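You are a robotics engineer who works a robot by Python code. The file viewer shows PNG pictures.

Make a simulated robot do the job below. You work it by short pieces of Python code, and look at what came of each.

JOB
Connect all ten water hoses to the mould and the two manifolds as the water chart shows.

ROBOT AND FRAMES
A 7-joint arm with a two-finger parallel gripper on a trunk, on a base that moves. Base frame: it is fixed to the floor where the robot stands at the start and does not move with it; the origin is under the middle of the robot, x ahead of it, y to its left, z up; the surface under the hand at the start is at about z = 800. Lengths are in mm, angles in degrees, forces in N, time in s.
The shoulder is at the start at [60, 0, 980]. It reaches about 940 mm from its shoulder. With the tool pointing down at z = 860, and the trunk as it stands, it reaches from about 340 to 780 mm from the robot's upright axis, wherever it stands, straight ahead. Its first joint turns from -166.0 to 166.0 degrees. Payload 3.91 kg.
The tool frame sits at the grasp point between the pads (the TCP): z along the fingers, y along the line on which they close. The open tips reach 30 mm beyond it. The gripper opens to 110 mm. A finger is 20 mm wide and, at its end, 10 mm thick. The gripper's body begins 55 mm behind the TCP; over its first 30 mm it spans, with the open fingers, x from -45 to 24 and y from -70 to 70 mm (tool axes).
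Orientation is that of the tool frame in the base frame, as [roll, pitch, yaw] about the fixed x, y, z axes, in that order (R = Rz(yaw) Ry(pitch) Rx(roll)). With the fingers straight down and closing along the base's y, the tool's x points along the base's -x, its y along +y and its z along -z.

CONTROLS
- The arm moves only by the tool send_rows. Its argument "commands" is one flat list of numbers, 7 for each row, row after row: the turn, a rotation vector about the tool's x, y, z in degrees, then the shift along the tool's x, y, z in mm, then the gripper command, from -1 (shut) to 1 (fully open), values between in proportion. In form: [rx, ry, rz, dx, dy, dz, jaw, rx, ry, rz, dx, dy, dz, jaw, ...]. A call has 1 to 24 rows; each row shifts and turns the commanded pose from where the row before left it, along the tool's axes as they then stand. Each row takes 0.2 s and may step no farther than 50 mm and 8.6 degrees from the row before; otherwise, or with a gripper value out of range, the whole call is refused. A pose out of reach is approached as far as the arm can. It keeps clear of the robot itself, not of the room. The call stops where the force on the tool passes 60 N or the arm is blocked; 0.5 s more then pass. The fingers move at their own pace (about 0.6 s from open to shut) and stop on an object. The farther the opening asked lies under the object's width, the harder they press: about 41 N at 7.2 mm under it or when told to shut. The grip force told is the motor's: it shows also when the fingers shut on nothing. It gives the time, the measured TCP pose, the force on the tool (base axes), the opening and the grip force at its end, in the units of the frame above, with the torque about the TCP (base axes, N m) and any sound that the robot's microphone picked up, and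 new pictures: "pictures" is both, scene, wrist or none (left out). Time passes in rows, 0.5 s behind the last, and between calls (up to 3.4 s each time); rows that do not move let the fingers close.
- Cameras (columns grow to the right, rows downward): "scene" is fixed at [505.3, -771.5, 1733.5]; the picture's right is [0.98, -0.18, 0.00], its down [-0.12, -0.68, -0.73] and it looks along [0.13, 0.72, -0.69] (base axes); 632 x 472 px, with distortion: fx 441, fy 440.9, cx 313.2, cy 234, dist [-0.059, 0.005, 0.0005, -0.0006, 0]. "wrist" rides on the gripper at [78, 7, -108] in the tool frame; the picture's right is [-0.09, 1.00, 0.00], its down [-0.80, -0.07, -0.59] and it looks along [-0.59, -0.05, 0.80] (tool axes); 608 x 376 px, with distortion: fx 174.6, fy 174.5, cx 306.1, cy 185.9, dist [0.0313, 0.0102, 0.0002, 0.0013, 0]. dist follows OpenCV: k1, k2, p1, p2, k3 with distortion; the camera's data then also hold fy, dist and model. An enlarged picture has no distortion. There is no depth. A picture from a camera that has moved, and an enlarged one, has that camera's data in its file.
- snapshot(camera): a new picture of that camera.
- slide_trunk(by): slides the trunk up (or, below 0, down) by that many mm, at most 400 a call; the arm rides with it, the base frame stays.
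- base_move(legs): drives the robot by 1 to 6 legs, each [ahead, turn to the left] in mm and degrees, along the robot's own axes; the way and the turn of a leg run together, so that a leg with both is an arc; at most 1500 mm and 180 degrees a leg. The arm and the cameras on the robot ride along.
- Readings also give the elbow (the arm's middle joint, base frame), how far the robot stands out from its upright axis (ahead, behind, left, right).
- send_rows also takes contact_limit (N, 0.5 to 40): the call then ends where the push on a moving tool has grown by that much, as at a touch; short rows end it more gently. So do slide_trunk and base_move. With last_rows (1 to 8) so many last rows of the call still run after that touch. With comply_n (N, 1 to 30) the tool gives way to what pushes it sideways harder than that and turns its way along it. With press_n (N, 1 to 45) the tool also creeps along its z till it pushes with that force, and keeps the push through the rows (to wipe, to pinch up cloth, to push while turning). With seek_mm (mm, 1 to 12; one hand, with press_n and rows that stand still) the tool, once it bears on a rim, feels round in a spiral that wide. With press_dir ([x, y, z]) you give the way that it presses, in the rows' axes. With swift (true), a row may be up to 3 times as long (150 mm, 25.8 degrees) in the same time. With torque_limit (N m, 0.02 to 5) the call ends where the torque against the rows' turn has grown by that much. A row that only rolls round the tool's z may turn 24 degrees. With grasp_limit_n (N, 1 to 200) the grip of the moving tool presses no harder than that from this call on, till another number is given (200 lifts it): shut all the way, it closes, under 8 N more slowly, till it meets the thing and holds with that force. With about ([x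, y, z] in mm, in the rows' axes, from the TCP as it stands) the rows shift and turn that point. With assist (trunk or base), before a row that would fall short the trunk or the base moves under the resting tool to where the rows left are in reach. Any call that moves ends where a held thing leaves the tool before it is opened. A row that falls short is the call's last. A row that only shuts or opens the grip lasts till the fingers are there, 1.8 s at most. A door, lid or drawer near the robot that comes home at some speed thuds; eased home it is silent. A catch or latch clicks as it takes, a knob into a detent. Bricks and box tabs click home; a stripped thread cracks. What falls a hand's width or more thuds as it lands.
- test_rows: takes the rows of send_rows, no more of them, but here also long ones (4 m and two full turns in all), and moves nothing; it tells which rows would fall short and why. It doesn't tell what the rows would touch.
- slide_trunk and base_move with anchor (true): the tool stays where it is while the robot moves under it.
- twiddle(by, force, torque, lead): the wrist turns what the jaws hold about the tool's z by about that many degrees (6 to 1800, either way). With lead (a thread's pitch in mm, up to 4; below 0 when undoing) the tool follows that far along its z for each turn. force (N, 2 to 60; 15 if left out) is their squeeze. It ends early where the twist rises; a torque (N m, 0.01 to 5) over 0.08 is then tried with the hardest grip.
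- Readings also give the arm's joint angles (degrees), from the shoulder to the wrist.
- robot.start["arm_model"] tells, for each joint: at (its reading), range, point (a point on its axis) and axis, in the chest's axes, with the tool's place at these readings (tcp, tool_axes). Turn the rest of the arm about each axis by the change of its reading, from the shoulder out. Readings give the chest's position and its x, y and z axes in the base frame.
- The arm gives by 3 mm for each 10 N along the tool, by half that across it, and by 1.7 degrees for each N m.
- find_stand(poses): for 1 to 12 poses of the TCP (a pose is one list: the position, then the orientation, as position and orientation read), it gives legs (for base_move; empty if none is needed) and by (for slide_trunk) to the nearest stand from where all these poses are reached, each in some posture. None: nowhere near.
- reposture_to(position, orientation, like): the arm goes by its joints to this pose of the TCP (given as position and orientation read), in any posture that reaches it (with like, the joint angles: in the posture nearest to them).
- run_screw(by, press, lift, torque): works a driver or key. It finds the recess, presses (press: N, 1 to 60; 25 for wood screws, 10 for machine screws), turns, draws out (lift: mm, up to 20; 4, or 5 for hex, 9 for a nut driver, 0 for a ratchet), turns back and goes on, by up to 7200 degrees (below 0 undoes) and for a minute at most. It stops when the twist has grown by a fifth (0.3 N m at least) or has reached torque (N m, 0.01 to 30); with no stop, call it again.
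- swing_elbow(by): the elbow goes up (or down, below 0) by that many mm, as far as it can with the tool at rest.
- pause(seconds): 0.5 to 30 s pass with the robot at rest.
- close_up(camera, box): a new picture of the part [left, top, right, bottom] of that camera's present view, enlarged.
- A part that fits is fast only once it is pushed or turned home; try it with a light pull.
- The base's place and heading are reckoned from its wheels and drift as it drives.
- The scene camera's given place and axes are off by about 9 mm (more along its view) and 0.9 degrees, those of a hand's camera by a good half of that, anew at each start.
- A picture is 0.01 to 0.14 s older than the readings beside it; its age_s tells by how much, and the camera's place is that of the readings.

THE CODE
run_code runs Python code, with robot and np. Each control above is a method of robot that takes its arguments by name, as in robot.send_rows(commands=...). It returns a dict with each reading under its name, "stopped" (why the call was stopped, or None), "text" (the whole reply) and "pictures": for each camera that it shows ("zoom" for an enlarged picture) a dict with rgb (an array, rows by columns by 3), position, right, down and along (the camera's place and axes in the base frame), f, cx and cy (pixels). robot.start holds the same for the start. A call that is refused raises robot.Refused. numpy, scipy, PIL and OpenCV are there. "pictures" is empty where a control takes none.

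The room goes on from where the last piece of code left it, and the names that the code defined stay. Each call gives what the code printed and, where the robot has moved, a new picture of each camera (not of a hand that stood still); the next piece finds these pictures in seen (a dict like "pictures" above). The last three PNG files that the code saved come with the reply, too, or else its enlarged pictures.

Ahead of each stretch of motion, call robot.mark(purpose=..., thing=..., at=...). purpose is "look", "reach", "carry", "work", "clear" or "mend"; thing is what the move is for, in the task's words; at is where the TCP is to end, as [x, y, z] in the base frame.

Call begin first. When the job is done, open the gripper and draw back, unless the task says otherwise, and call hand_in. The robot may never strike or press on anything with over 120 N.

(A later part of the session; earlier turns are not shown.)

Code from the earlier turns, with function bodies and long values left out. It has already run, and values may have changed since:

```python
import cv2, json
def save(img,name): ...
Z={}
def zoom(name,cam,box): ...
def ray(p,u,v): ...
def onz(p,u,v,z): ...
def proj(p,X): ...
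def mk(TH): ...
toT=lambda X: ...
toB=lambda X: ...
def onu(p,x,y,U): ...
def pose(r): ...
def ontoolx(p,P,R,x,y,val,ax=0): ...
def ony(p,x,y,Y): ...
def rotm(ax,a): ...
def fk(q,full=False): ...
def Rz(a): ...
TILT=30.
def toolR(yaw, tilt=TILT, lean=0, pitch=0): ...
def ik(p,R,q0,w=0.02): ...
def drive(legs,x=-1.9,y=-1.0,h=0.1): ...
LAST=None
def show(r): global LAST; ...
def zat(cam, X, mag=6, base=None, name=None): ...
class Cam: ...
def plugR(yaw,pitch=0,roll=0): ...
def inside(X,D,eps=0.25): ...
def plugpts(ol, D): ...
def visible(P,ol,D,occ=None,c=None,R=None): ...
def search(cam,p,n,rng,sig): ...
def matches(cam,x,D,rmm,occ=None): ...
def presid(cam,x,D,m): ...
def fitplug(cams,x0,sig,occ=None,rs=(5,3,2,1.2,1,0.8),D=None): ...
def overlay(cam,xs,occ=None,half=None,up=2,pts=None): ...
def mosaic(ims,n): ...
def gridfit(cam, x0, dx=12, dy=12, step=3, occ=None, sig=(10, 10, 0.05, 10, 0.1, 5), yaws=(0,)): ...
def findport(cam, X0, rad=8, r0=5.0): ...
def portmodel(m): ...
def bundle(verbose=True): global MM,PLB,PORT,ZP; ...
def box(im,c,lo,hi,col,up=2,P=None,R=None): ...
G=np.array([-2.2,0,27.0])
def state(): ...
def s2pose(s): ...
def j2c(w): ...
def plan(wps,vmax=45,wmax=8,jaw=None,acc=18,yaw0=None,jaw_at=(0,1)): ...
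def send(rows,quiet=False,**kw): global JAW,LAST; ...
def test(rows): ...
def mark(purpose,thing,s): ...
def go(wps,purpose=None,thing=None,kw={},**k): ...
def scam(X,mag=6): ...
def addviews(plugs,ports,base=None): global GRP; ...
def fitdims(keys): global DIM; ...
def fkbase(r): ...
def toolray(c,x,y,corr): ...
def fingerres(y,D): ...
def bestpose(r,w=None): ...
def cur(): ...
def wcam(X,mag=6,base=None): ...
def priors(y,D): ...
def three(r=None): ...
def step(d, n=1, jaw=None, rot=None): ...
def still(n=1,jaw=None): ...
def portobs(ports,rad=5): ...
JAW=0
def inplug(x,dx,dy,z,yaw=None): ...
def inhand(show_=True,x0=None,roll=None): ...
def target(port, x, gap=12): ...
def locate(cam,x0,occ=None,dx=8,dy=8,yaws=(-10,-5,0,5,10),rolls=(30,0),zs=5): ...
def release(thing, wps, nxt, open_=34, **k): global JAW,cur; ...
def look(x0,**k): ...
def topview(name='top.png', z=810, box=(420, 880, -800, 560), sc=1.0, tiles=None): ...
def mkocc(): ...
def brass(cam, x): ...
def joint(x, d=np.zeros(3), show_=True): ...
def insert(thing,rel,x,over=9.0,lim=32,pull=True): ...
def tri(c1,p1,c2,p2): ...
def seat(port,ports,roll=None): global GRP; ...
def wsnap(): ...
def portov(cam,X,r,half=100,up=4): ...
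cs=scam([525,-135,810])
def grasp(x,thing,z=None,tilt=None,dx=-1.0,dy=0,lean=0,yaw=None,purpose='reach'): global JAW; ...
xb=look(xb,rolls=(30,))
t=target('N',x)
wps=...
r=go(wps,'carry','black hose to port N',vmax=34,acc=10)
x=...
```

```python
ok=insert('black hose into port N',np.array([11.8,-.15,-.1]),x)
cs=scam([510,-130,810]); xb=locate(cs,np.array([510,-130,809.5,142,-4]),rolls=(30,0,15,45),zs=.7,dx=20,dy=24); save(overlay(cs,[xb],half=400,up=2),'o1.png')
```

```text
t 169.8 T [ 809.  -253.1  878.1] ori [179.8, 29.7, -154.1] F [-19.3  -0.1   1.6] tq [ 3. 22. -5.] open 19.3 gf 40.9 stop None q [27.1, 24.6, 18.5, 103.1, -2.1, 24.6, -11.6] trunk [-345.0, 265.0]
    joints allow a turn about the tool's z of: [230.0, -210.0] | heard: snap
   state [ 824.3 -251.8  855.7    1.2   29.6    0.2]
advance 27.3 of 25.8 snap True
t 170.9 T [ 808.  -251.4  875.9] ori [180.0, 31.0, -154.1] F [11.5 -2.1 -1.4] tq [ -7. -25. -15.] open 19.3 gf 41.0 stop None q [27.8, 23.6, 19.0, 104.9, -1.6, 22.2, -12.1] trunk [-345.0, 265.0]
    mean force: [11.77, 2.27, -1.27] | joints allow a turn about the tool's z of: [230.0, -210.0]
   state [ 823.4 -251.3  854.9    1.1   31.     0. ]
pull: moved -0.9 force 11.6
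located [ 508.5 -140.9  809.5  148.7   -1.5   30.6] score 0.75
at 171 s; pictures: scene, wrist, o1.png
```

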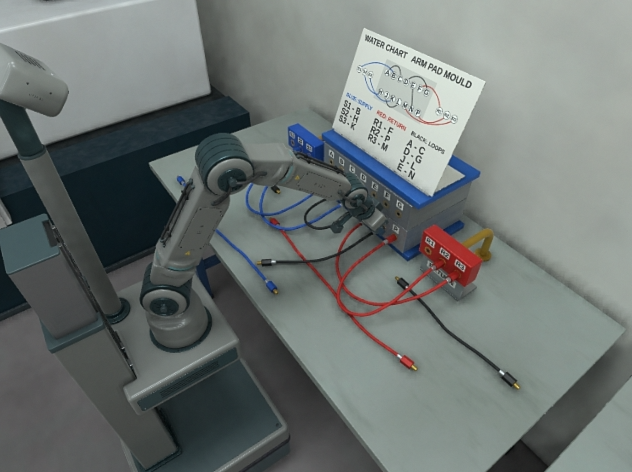

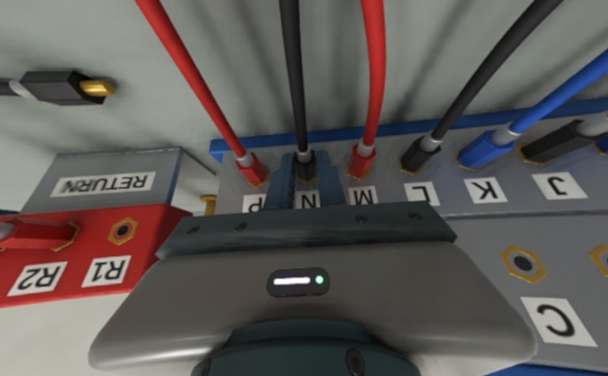

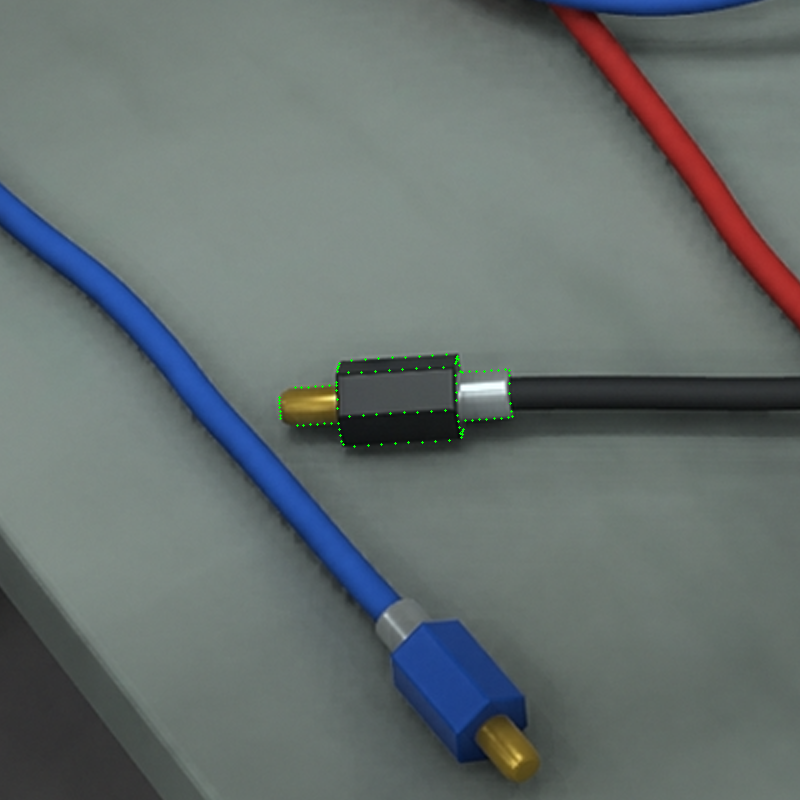

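```python
def grasp(x,thing,z=None,tilt=None,dx=-1.0,dy=0,lean=0,yaw=None,purpose='reach'):
    global JAW
    z=ZP-3.0 if z is None else z; tilt=TILT if tilt is None else tilt
    t=[*inplug(x,dx,dy,z,yaw),tilt,lean]; m=[*inplug(x,dx,dy,z+12,yaw),tilt,lean]
    rows,S_=plan([m,t],vmax=5,acc=5,yaw0=t[3]); mark(purpose,thing,[*t[:2],z+3,*t[3:]])
    r=send(np.vstack([rows,still(1,0),still(1,0)]),contact_limit=3,last_rows=2)
    return inhand()
s=state(); wps=[[760,-235,930,28],[600,-170,915,105],inplug(xb,-5,0,ZP+30)]
rows,S_=plan([[*(s[:3]+[-16,0,40]),*s[3:]]]+wps+[inplug(xb,0,0,ZP+1)],wmax=8.4); rt=test(rows)
if 'every row is in reach' in rt['text']:
    release('black hose at N',wps,'black hose for E-N, second plug',open_=32,wmax=8.4)
    xb=look(xb,rolls=(30,0))
```

```text
test 22 every row is in reach
21 rows
t 176.2 T [ 526.7 -152.4  861.9] ori [-179.8, 30.1, -6.2] F [ 0.1 -0.4 -0.6] tq [ 2. -3.  2.] open 32.1 gf 0.1 stop None q [62.8, 23.5, 64.2, 123.6, -4.3, 71.4, -142.5] trunk [-345.0, 265.0]
    joints allow a turn about the tool's z of: [330.0, -100.0]
   state [ 513.8 -144.9  839.9  148.9   30.1   -0.2]
located [ 509.4 -140.3  809.4  148.    -2.5   28.6] score 0.67
at 176 s; pictures: scene, wrist, o2.png
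```

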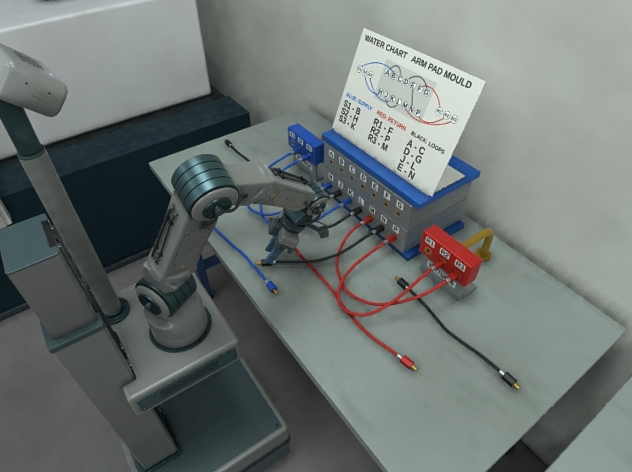

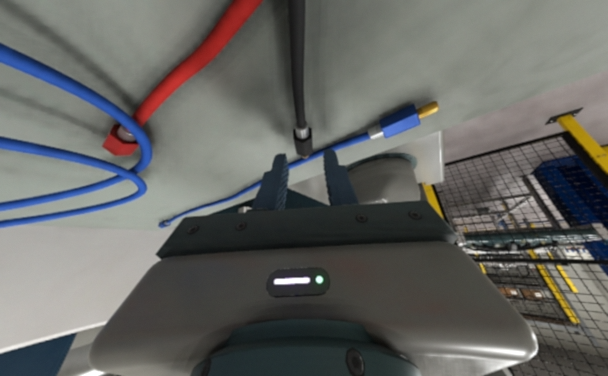

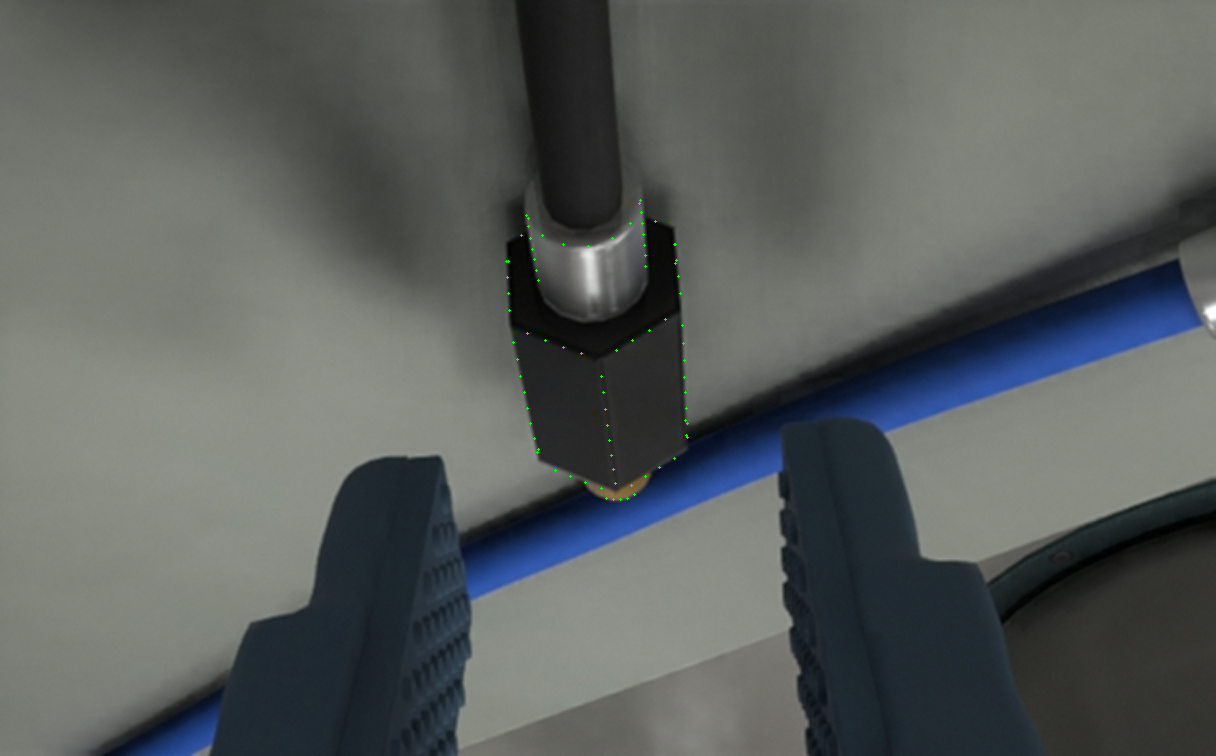

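```python
x=grasp(xb,'black hose for E-N, second plug')
x=joint(x); g=cur()[1].T@(x[:3]-cur()[0])
if 16<LAST['opening']<21 and g[2]<28:
    t=target('E',x); print(np.array(t))
    wps=[[518,-135,845,142],[590,-75,910,100],[685,-110,950,50,t[4]],[760,t[1]+10,t[2]+6,t[3]+7,t[4]],t]
    r=go(wps,'carry','black hose to port E',vmax=36,acc=12,wmax=8.4)
    if not r['stopped']: rel,x,new=seat('E',['B','C','D','F','G'])
```

```text
t 179.2 T [ 523.4 -149.5  831.3] ori [-179.9, 30.2, -7.2] F [0.1 0.4 1.2] tq [-0.  1.  1.] open 19.2 gf 41.2 stop None q [59.9, 26.8, 61.4, 126.2, -6.6, 66.1, -139.8] trunk [-345.0, 265.0]
    mean force: [-0.23, -0.39, 0.49] | joints allow a turn about the tool's z of: [340.0, -100.0] | a touch in row 7; it went on from row 8
   state [ 510.3 -140.3  809.   147.9   30.2   -0.1]
plug [ 511.4 -140.7  810.8  147.6   -3.    27.2] score 0.69 0.43 72 in tool [-2.1 -0.3 24.9]
joint [ 509.3 -139.5  809.3  148.2   -3.1   28.7] 0.66 in tool [-3.4 -0.2 27.4]
[ 794.7 -201.8  942.1    0.8   33.3    0. ]
21 rows
t 183.9 T [ 775.7 -201.9  963.9] ori [-179.8, 33.6, -154.5] F [-0.6  0.6 -1. ] tq [ 2. -2. -2.] open 19.2 gf 40.9 stop None q [39.3, 13.2, 37.1, 107.2, -10.0, 29.0, 1.5] trunk [-345.0, 265.0]
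    joints allow a turn about the tool's z of: [190.0, -220.0]
   state [ 792.9 -201.8  942.8    0.5   33.5   -0.1]
E [ 0.  -0.3 -0.4] 4.94 0.06 ; B [ 0.  -0.5 -0.3] 4.92 0.05 ; C [ 0.  -0.5 -0.2] 4.92 0.05 ; D [ 0.  -0.4 -0.3] 4.91 0.04 ; F [ 0.  -0.4 -0.5] 4.84 0.05 ; G [ 0.  -0.3 -0.4] 4.87 0.05 ; 
fit [0.17, -0.26, -0.3, 0.02, 0.03, -0.04] res [-0.1  0.2 -0.   0.   0.1 -0.1  0.1 -0.1  0.2  0.2 -0.2 -0.1]
plug [ 791.9 -202.2  944.2    0.7   -0.1   30.5] score 0.74 0.39 73 in tool [-2.1 -0.4 25.3]
cam shift [ 0.1 -0.4 -0.4] port-tip (along, left, up) [16.21, -0.09, -2.11] yaw -0.2 pitch -0.1
joint [ 792.7 -202.2  943.9    0.8    0.3   30.4] 0.31 in tool [-2.6 -0.4 25.9]
cam shift [ 0.1 -0.4 -0.4] port-tip (along, left, up) [15.39, -0.11, -2.04] yaw -0.2 pitch 0.3
at 184 s; pictures: scene, wrist, o2.png, o1.png
```

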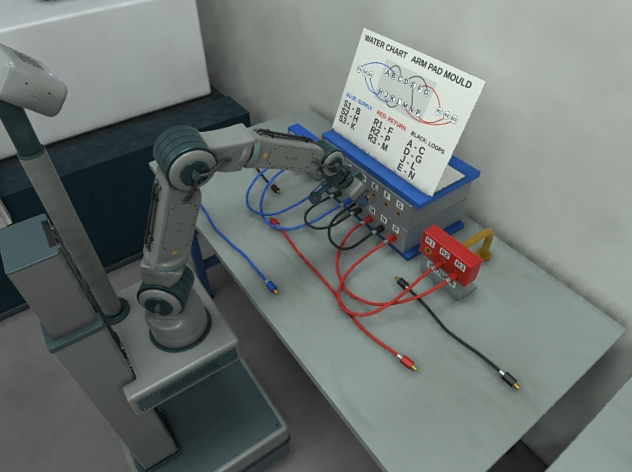

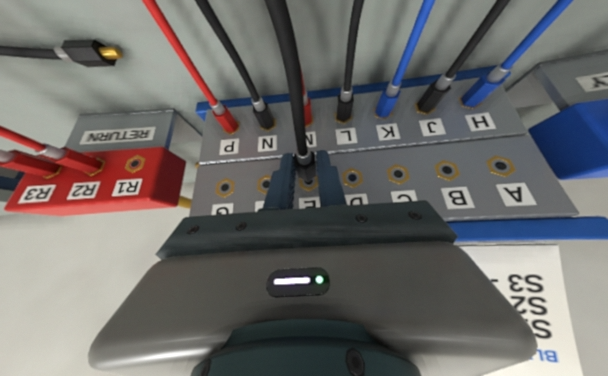

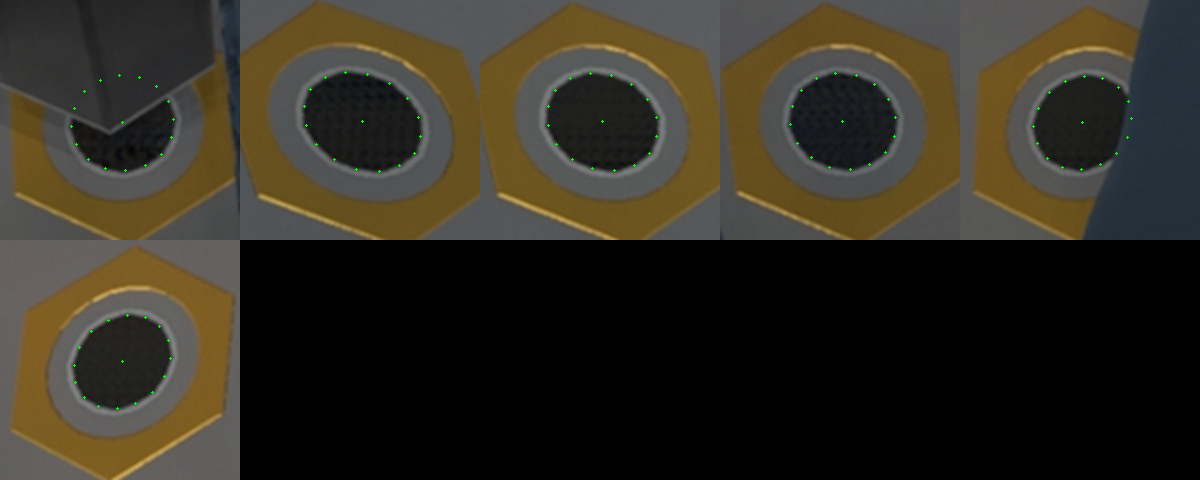

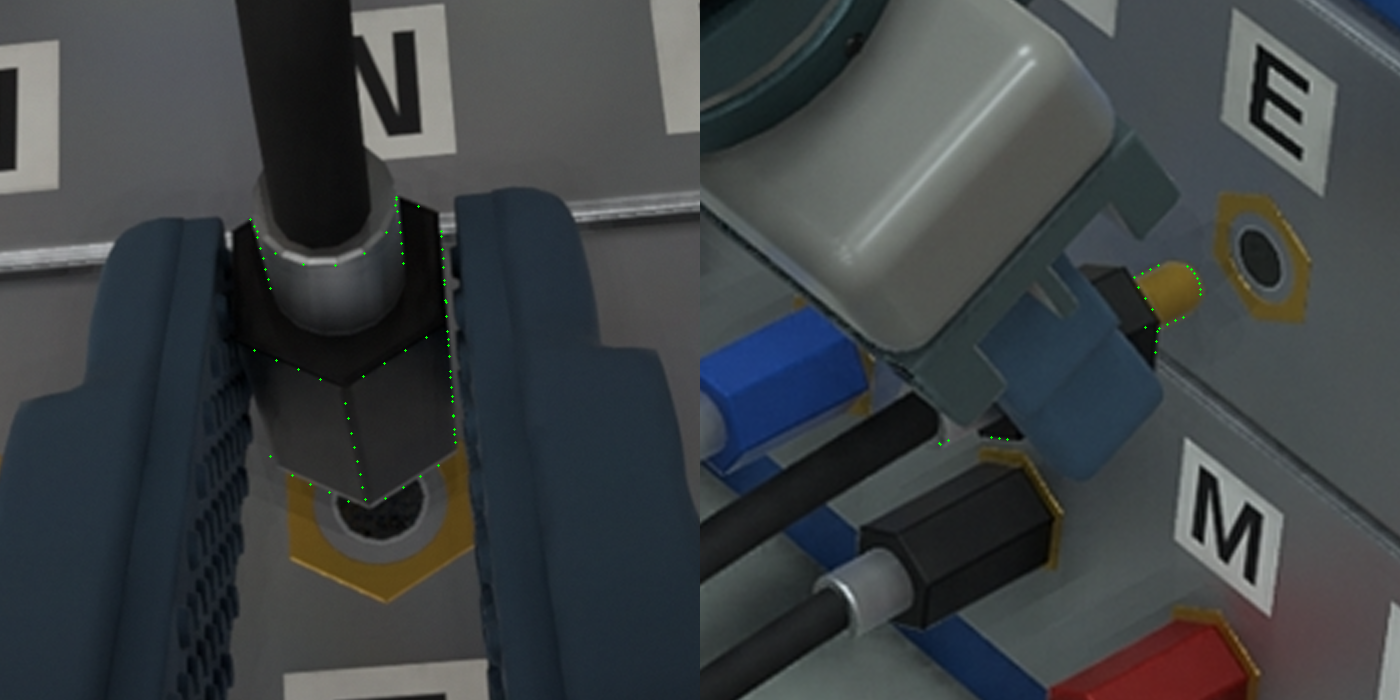

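```python
ok=insert('black hose into port E',rel,x)
topview()
```

```text
t 186.2 T [ 805.  -202.   962.4] ori [-179.8, 32.8, -154.6] F [-23.2   1.7   2.4] tq [ 4. 26.  2.] open 19.2 gf 40.6 stop None q [36.2, 18.7, 36.6, 100.6, -16.2, 32.3, 6.4] trunk [-345.0, 265.0]
    joints allow a turn about the tool's z of: [230.0, -210.0] | heard: snap
   state [ 821.1 -201.5  941.5    0.5   32.7   -0.2]
advance 28.2 of 29.4 snap True
t 187.3 T [ 805.4 -200.9  962.3] ori [-179.8, 34.4, -154.6] F [12.7  0.4  1.3] tq [  2. -24.  -5.] open 19.2 gf 41.5 stop None q [37.1, 17.3, 36.9, 102.8, -15.4, 29.4, 6.0] trunk [-345.0, 265.0]
    mean force: [10.17, 5.45, 2.11] | joints allow a turn about the tool's z of: [230.0, -210.0]
   state [ 822.  -200.8  940.9    0.4   34.3   -0.2]
pull: moved 0.9 force 11.5
at 187 s; pictures: scene, wrist, top.png
```

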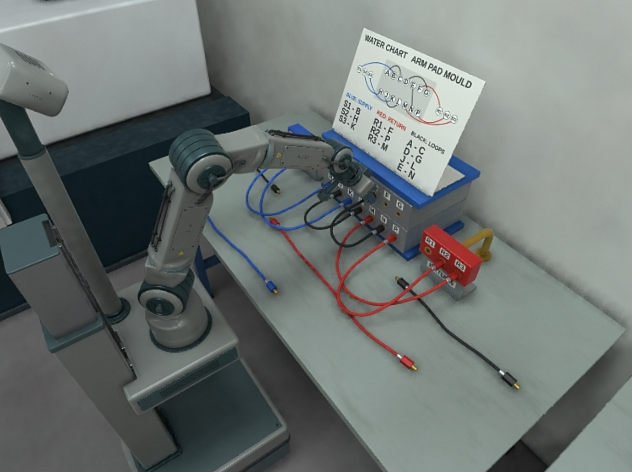

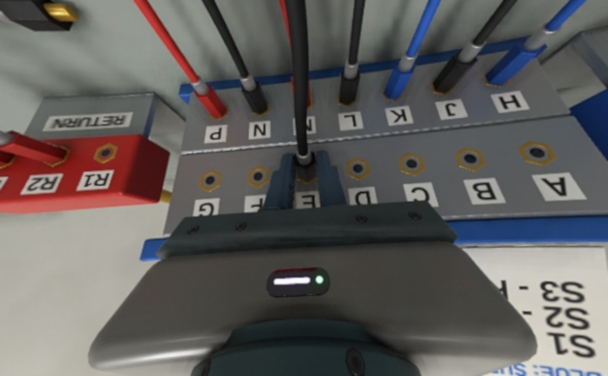

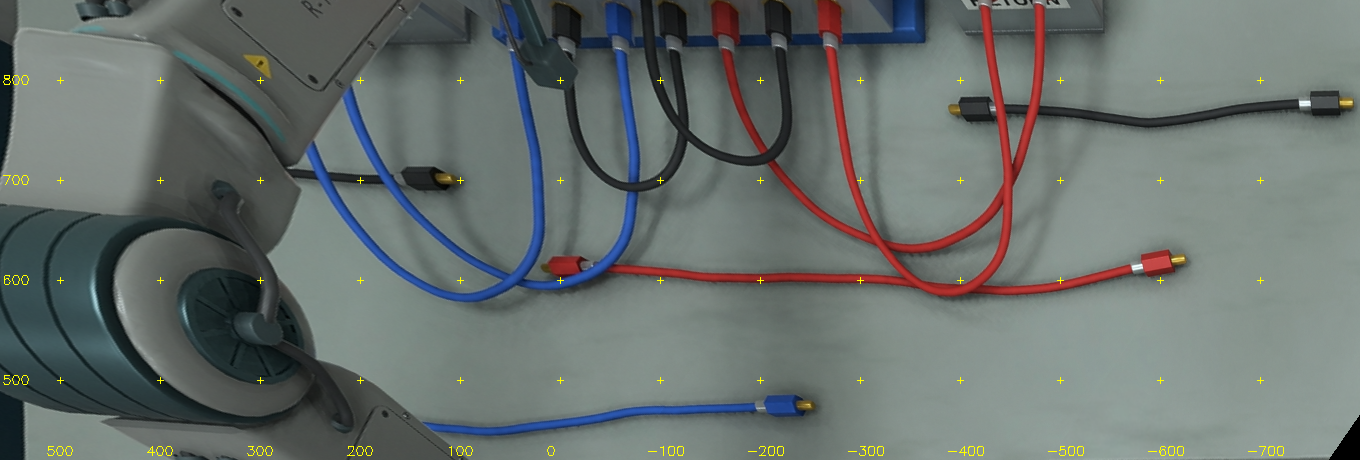

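```python
xb=np.r_[700,485,ZP,91,0,30]
s=state(); wps=[[750,-60,1010,15],[690,300,960,70],[*inplug(xb,-10,0,ZP+40),32]]
rows,S_=plan([[*(s[:3]+[-16,0,40]),*s[3:]]]+wps+[[*inplug(xb,8,0,ZP),32]]); rt=test(rows)
if 'every row is in reach' in rt['text']:
    release('black hose at E',wps,'black hose for A-C, first plug',open_=34)
    xb=look(xb,rolls=(30,),dx=10,dy=10)
```

```text
test 20 every row is in reach
19 rows
t 192.5 T [698.5 457.9 871.2] ori [-179.6, 32.1, -63.7] F [0.2 0.  0.5] tq [-2. -0. -2.] open 34.2 gf 0.0 stop None q [-28.4, 63.3, 52.6, 47.1, -29.0, 56.6, -32.8] trunk [-345.0, 265.0]
    joints allow a turn about the tool's z of: [220.0, -150.0]
   state [698.9 473.4 850.1  91.2  32.1  -0.4]
located [702.4 482.3 808.8  90.3   0.2  29.1] score 0.7
at 192 s; pictures: scene, wrist, o2.png
```

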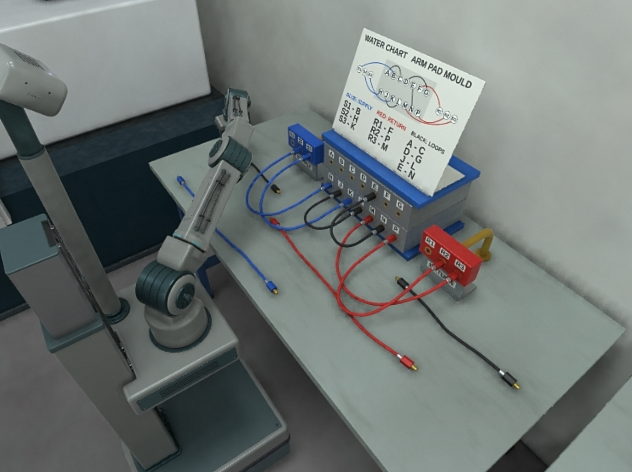

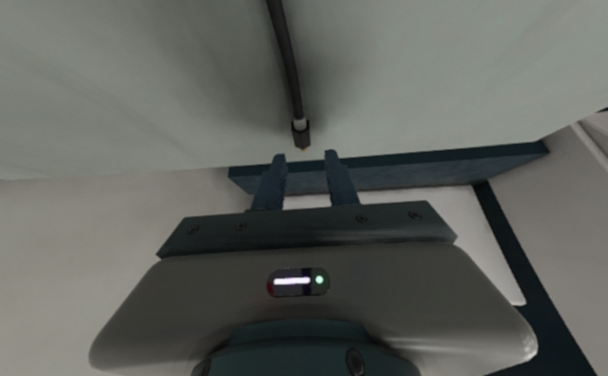

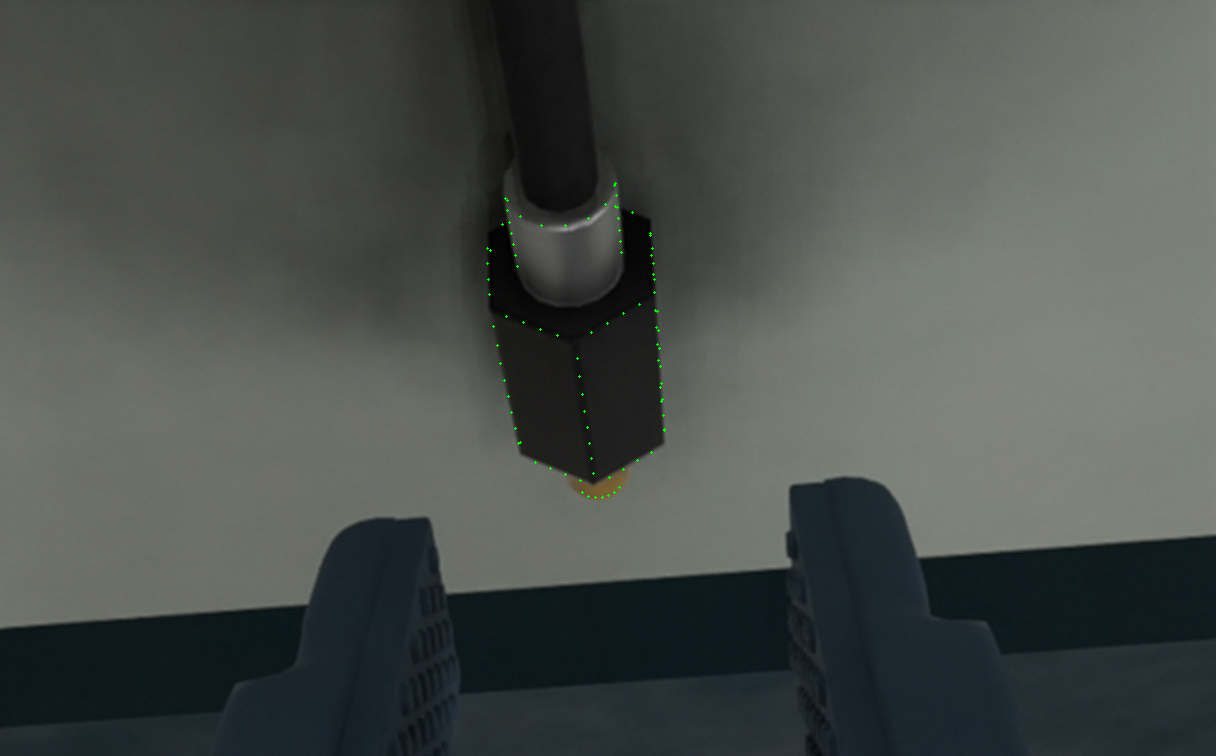

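```python
x=grasp(xb,'black hose for A-C, first plug',tilt=32)
g=cur()[1].T@(x[:3]-cur()[0])
if 16<LAST['opening']<21 and g[2]<27.5:
    wps=[[695,482,850,90,32],[650,465,990,88,32],[605,370,1150,78,32],[640,150,1185,55,32],[690,-5,1170,28,32]]
    rows,S_=plan(wps,vmax=40,acc=10); rt=test(rows)
    if 'every row is in reach' in rt['text']:
        r=go(wps,'carry','black hose to port A',vmax=40,acc=10)
        wsnap(); zoom('s','scene',[180,70,420,290])
```

```text
t 195.7 T [701.6 468.1 830.7] ori [179.8, 32.1, -65.1] F [0.4 0.2 0.5] tq [ 0. -2. -1.] open 19.1 gf 41.0 stop None q [-29.3, 67.6, 53.3, 45.9, -31.9, 54.1, -31.6] trunk [-347.0, 263.0]
    mean force: [0.11, -0.14, 0.39] | joints allow a turn about the tool's z of: [230.0, -150.0] | a touch in row 11; it went on from row 12
   state [702.8 483.8 809.5  90.2  32.1   0.2]
plug [703.2 479.5 810.5  89.8  -1.4  31.9] score 0.78 0.29 75 in tool [ 0.9 -0.3 23.9]
test 23 every row is in reach
23 rows
t 200.9 T [ 676.5  -12.2 1192.2] ori [179.9, 31.9, -127.1] F [ 0.2 -0.3 -0.6] tq [ 6. -7. -1.] open 19.1 gf 41.4 stop None q [37.7, -4.2, 47.6, 85.2, 13.2, 67.5, -19.1] trunk [-347.0, 263.0]
    joints allow a turn about the tool's z of: [220.0, -150.0]
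   state [ 690.9   -3.5 1170.8   28.1   31.8    0.1]
at 201 s; pictures: scene, wrist, o1.png, s.png
```

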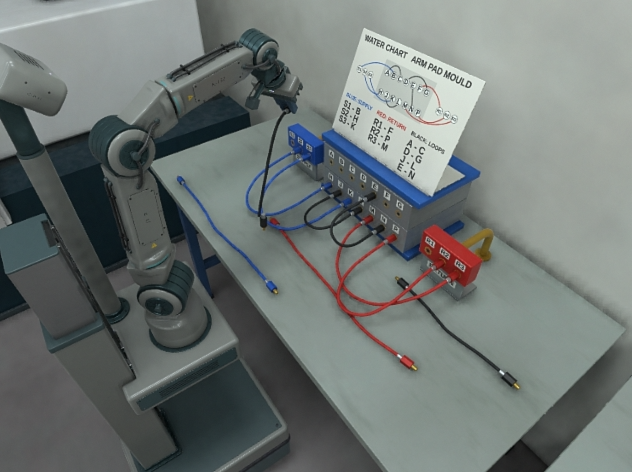

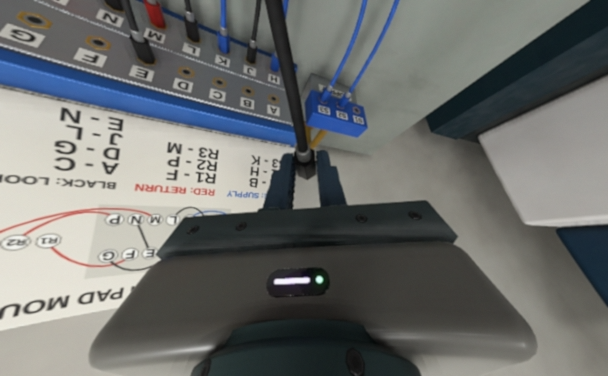

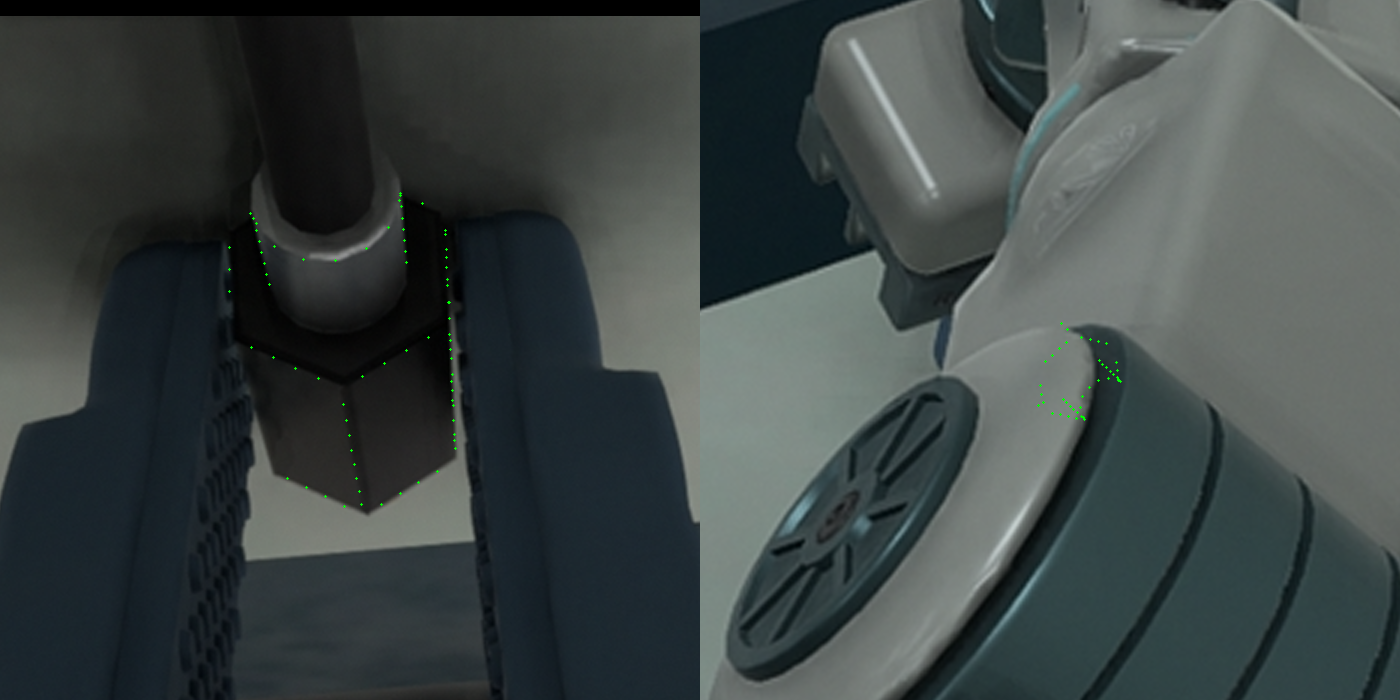

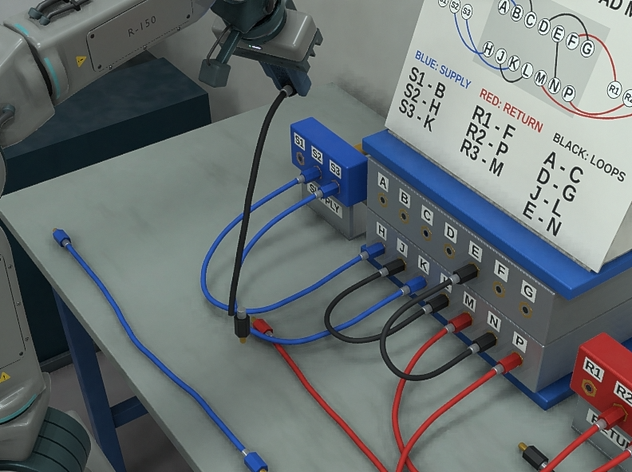

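```python
z=zoom('s2','scene',[225,170,305,240]); x=inhand(); x=joint(x)
```

```text
plug [ 688.4   -5.2 1171.2   28.1   -1.3   31.2] score 0.78 0.43 74 in tool [ 0.2 -0.4 25.1]
tip hidden from scene 0.0
at 206 s; pictures: s2.png, o1.png
```

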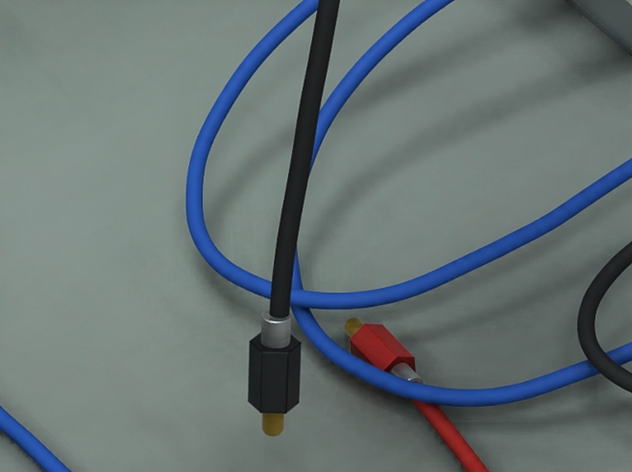

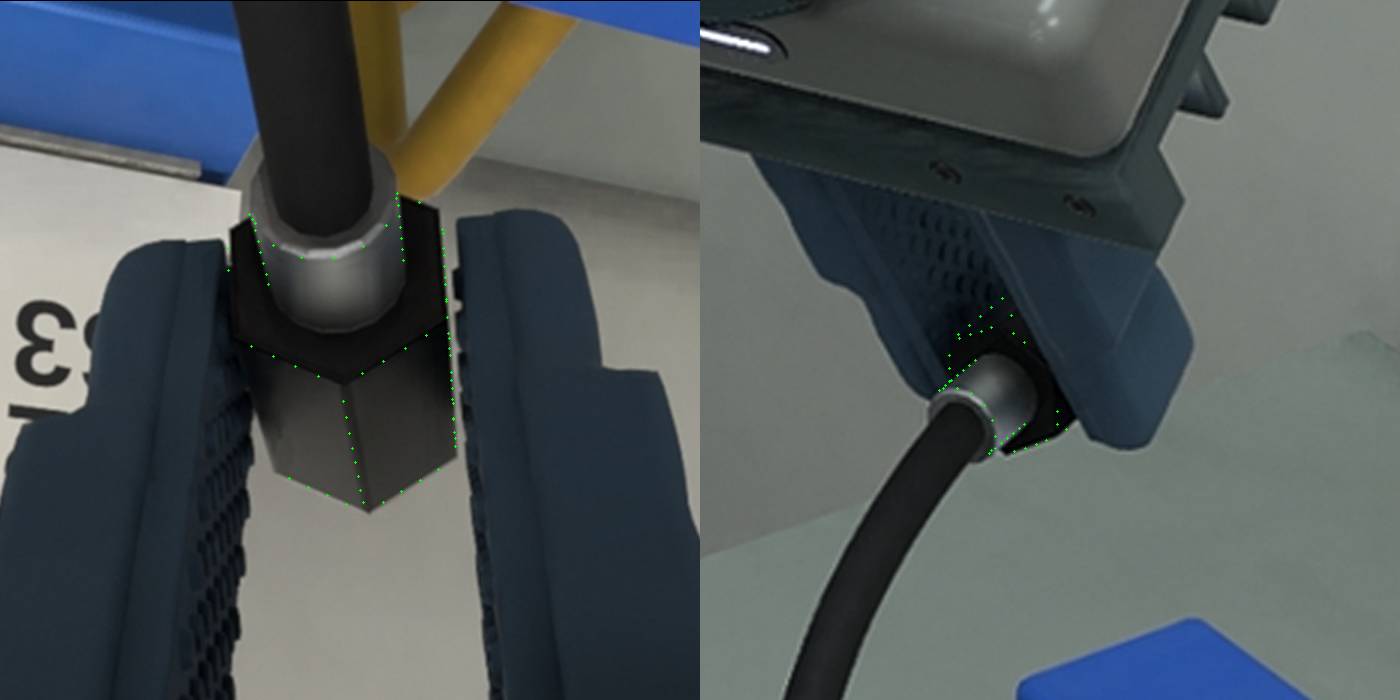

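```python
c=Cam(Z['s2'],'scene'); s=state(); n=Rz(s[3])@np.array([0,1.,0])
for q in [(274,374),(273,435),(277,318)]:
    d=c.ray(*q); X=c.o+d*((s[:3]-c.o)@n)/(d@n); print(X,Rz(s[3]).T@(X-s[:3]),np.linalg.norm(X-s[:3]))
for zz in (840,860,880,900): 
    X=c.on(274,374,zz); print(X,np.linalg.norm(X-s[:3]),'width px',c.f*20/((X-c.o)@c.R[:,2]))
```

```text
[519.  -95.2 911.1] [-194.8   -0.  -259.6] 324.61956802664224
[514.  -97.8 881.6] [-200.5   -0.  -289.2] 351.9005848434935
[524.6 -92.1 936.5] [-188.4   -0.  -234.3] 300.66833661459225
[551.9 -24.2 840. ] 359.40909013793316 width px 45.291857619641924
[542.7 -44.2 860. ] 346.73772815068 width px 46.335330418468054
[533.4 -64.1 880. ] 336.22206644931447 width px 47.428017916827244
[524.2 -84.  900. ] 328.06946155781446 width px 48.57348597317367
at 206 s; pictures: none, as the robot has not moved
```

```python
x[:3]+=cur()[1]@np.array([-1.0,0,1.5]); t=target('A',x); print(np.array(t))
wps=[[718,-3,1085,26,32],[765,-1,1005,14,t[4]],[786,t[1],t[2]+10,t[3]+2,t[4]],t]
r=go(wps,'carry','black hose to port A',vmax=28,acc=10)
if not r['stopped']: rel,x,new=seat('A',['B','C','D','S1'])
topview()
```

```text
[794.   -1.6 942.8   0.9  33.1   0. ]
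11 rows
t 208.4 T [778.4  -3.2 963.4] ori [-180.0, 33.1, -154.2] F [-0.2  0.1 -0.8] tq [ 2. -5.  1.] open 19.1 gf 41.1 stop None q [13.2, 17.4, 38.4, 102.9, -37.7, 36.7, 45.4] trunk [-347.0, 263.0]
    joints allow a turn about the tool's z of: [140.0, -240.0]
   state [795.2  -2.6 942.    0.9  33.1  -0. ]
A [ 0.  -1.2  0.4] 4.89 0.05 ; B [ 0.  -1.1  0.4] 4.89 0.02 ; C [ 0.  -1.   0.4] 4.88 0.05 ; D [ 0.  -0.8  0.3] 4.86 0.05 ; S1 [ 0.  -1.6  0.8] 4.95 0.05 ; 
fit [0.28, -1.06, 0.22, 0.04, -0.04, -0.03] res [ 0.3  0.1  0.2  0.  -0.  -0.2 -0.2  0.  -0.1 -0.1]
plug [791.9  -3.  942.6   1.    0.5  30.9] score 0.74 0.36 74 in tool [ 0.3 -0.3 24.7]
cam shift [ 0.3 -1.1  0.3] port-tip (along, left, up) [13.1, -0.15, -0.15] yaw 0.1 pitch 0.5
joint [792.5  -3.  942.3   1.1   0.9  31.1] 0.44 in tool [-0.1 -0.4 25.3]
cam shift [ 0.3 -1.1  0.3] port-tip (along, left, up) [12.44, -0.13, -0.0] yaw 0.1 pitch 0.9
at 208 s; pictures: scene, wrist, o2.png, o1.png, top.png
```

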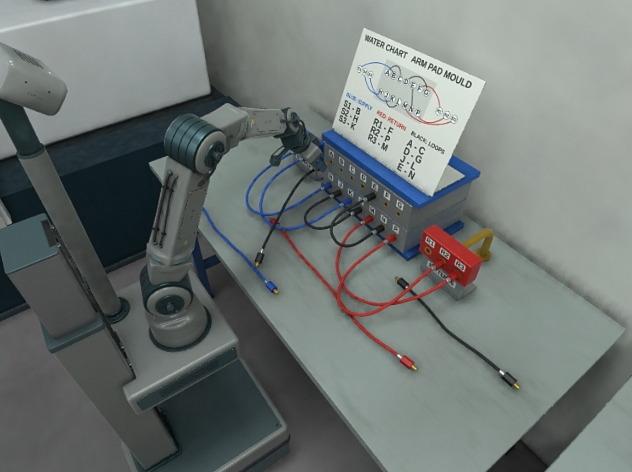

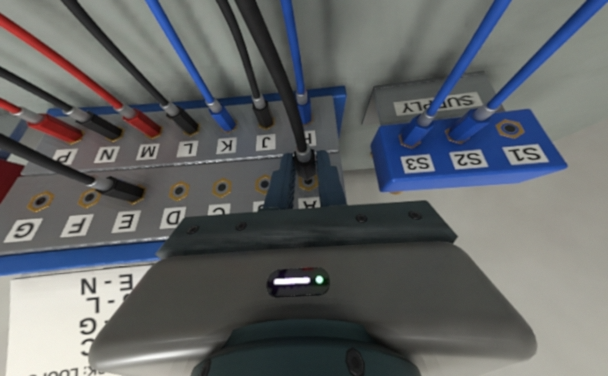

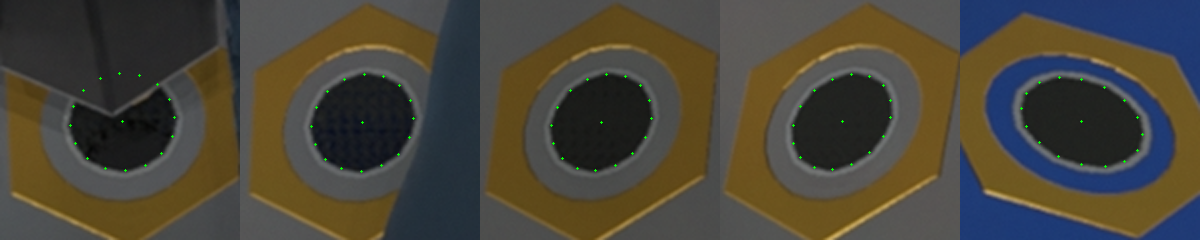

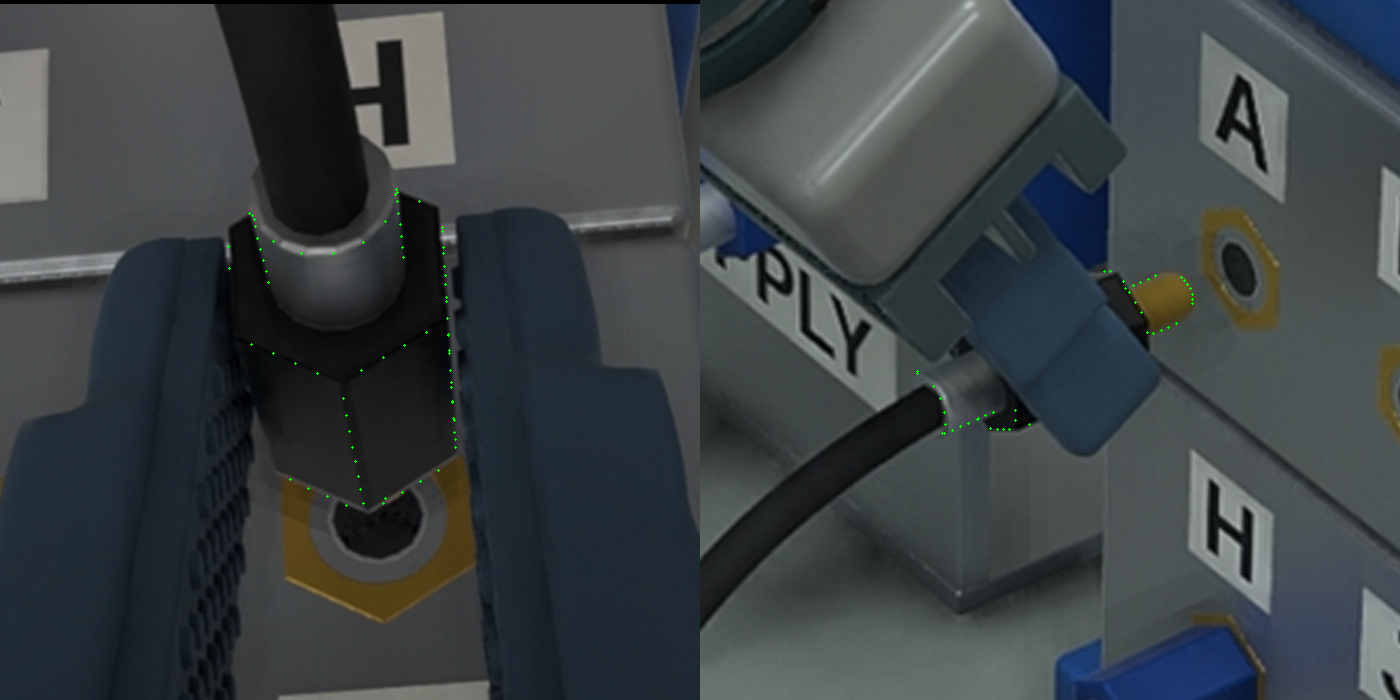

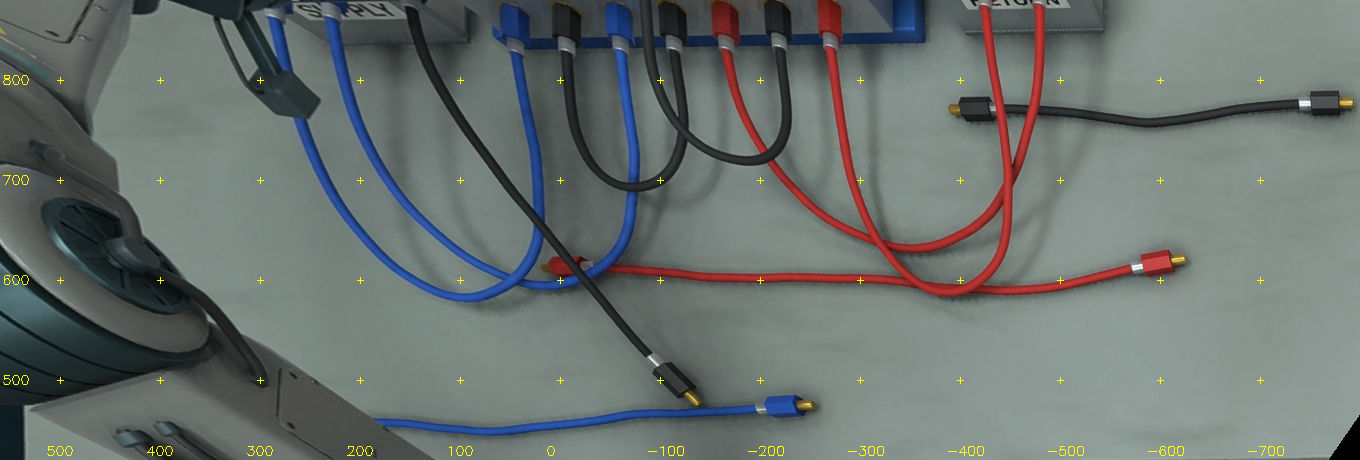

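```python
ok=insert('black hose into port A',rel,x)
wsnap(); cs=scam([520,-105,812]); best=None
for pt in (-10,-20):
    xb=locate(cs,np.array([520,-105,813,-145,pt]),rolls=(30,0),zs=1.5,dx=20,dy=20)
save(overlay(cs,[xb],half=400,up=2),'o1.png')
```

```text
t 210.3 T [805.4  -2.  962.7] ori [-179.8, 32.1, -154.2] F [-17.1  -1.9  -0.5] tq [-4. 41. -5.] open 19.1 gf 40.6 stop None q [11.7, 22.1, 37.5, 96.6, -38.2, 40.0, 43.5] trunk [-347.0, 263.0]
    joints allow a turn about the tool's z of: [200.0, -230.0] | heard: snap
   state [821.6  -1.8 941.3   0.8  32.1  -0.2]
advance 26.4 of 26.4 snap True
t 211.4 T [804.9  -3.3 963.3] ori [179.9, 33.6, -154.1] F [10.   1.8  0. ] tq [  4. -18.   6.] open 19.1 gf 41.1 stop None q [11.8, 20.7, 37.1, 98.5, -38.8, 37.6, 44.5] trunk [-347.0, 263.0]
    mean force: [8.38, 5.81, -0.4] | joints allow a turn about the tool's z of: [200.0, -230.0]
   state [821.2  -1.5 942.3   1.1  33.6   0.1]
pull: moved -0.5 force 10.1
located [ 510.7  -83.9  813.  -157.7  -17.8   -3.1] score 0.45
located [ 511.4  -85.1  813.  -151.6  -21.3    2.8] score 0.55
at 211 s; pictures: scene, wrist, o1.png
```

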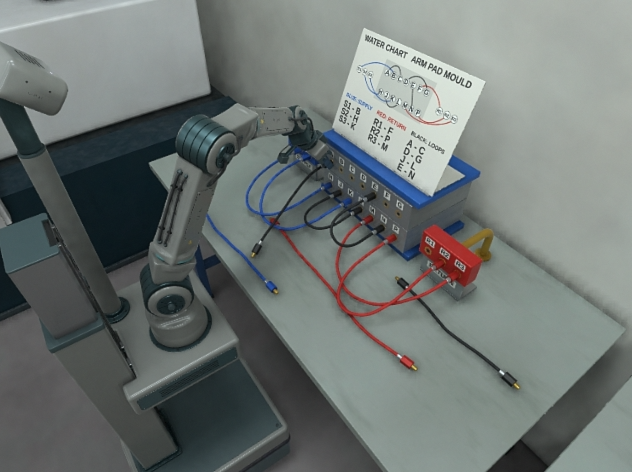

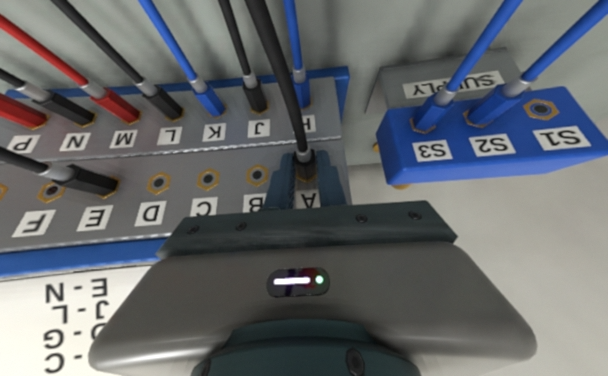

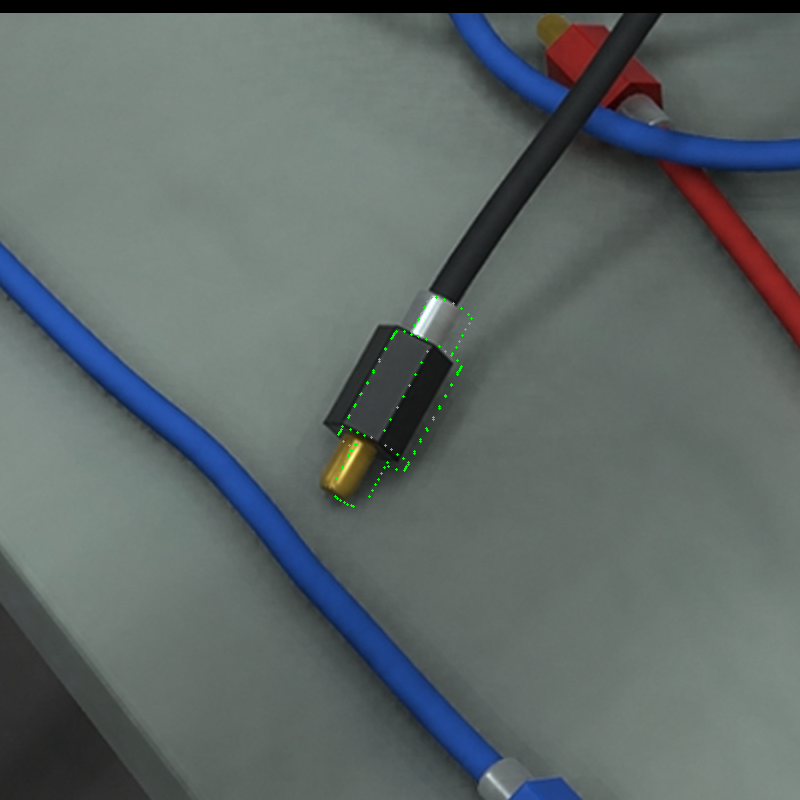

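```python
cs=scam([510,-82,814])
for pt in (-15,-22,-28):
    xb=locate(cs,np.array([509,-80,804+27*np.sin(np.radians(-pt)),-153,pt]),rolls=(30,0,15,45),zs=1.5,dx=8,dy=8)
    if pt==-22: xk=xb
xb=xk; save(overlay(cs,[xb],half=300,up=3),'o1.png')
```

```text
located [ 511.1  -79.1  810.7 -151.9  -20.7   42. ] score 0.68
located [ 509.8  -82.   813.8 -152.8  -22.5   42.3] score 0.7
located [ 508.8  -84.3  816.4 -155.5  -28.    41. ] score 0.66
at 211 s; pictures: o1.png
```

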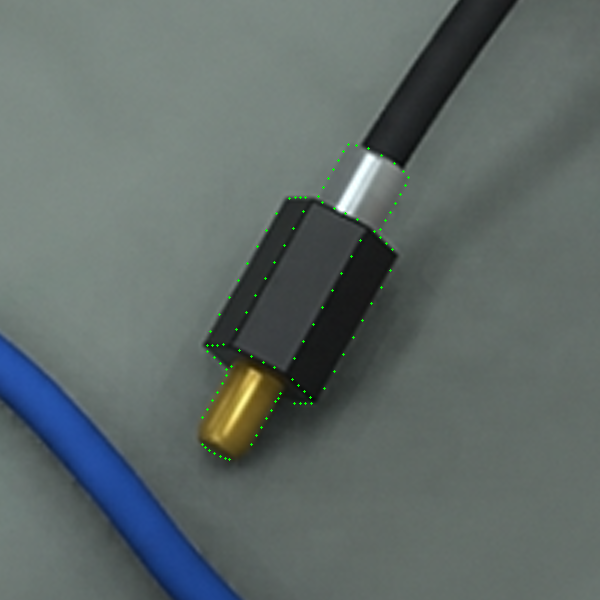

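```python
def gstate(x,g=(-3.8,0,23.5),rel=31,back=0):
    # hand state that takes the plug (any pitch) at tool point g
    tilt=rel+x[4]; R=toolR(x[3],tilt); P=x[:3]-R@np.array(g)-R[:,2]*back
    return [*(P+R@G),x[3],tilt,0]
pre=gstate(xb,back=40); print(np.array(pre),np.array(gstate(xb)))
s=state(); wps=[[745,-30,990,-30,28],[590,-75,950,-110,16],pre]
rows,S_=plan([[*(s[:3]+[-16,0,40]),*s[3:]]]+wps+[gstate(xb)],wmax=8.4); rt=test(rows)
```

```text
[ 516.   -78.9  849.7 -152.8    8.5    0. ] [ 510.8  -81.6  810.1 -152.8    8.5    0. ]
test 23 every row is in reach
at 211 s; pictures: scene, wrist
```

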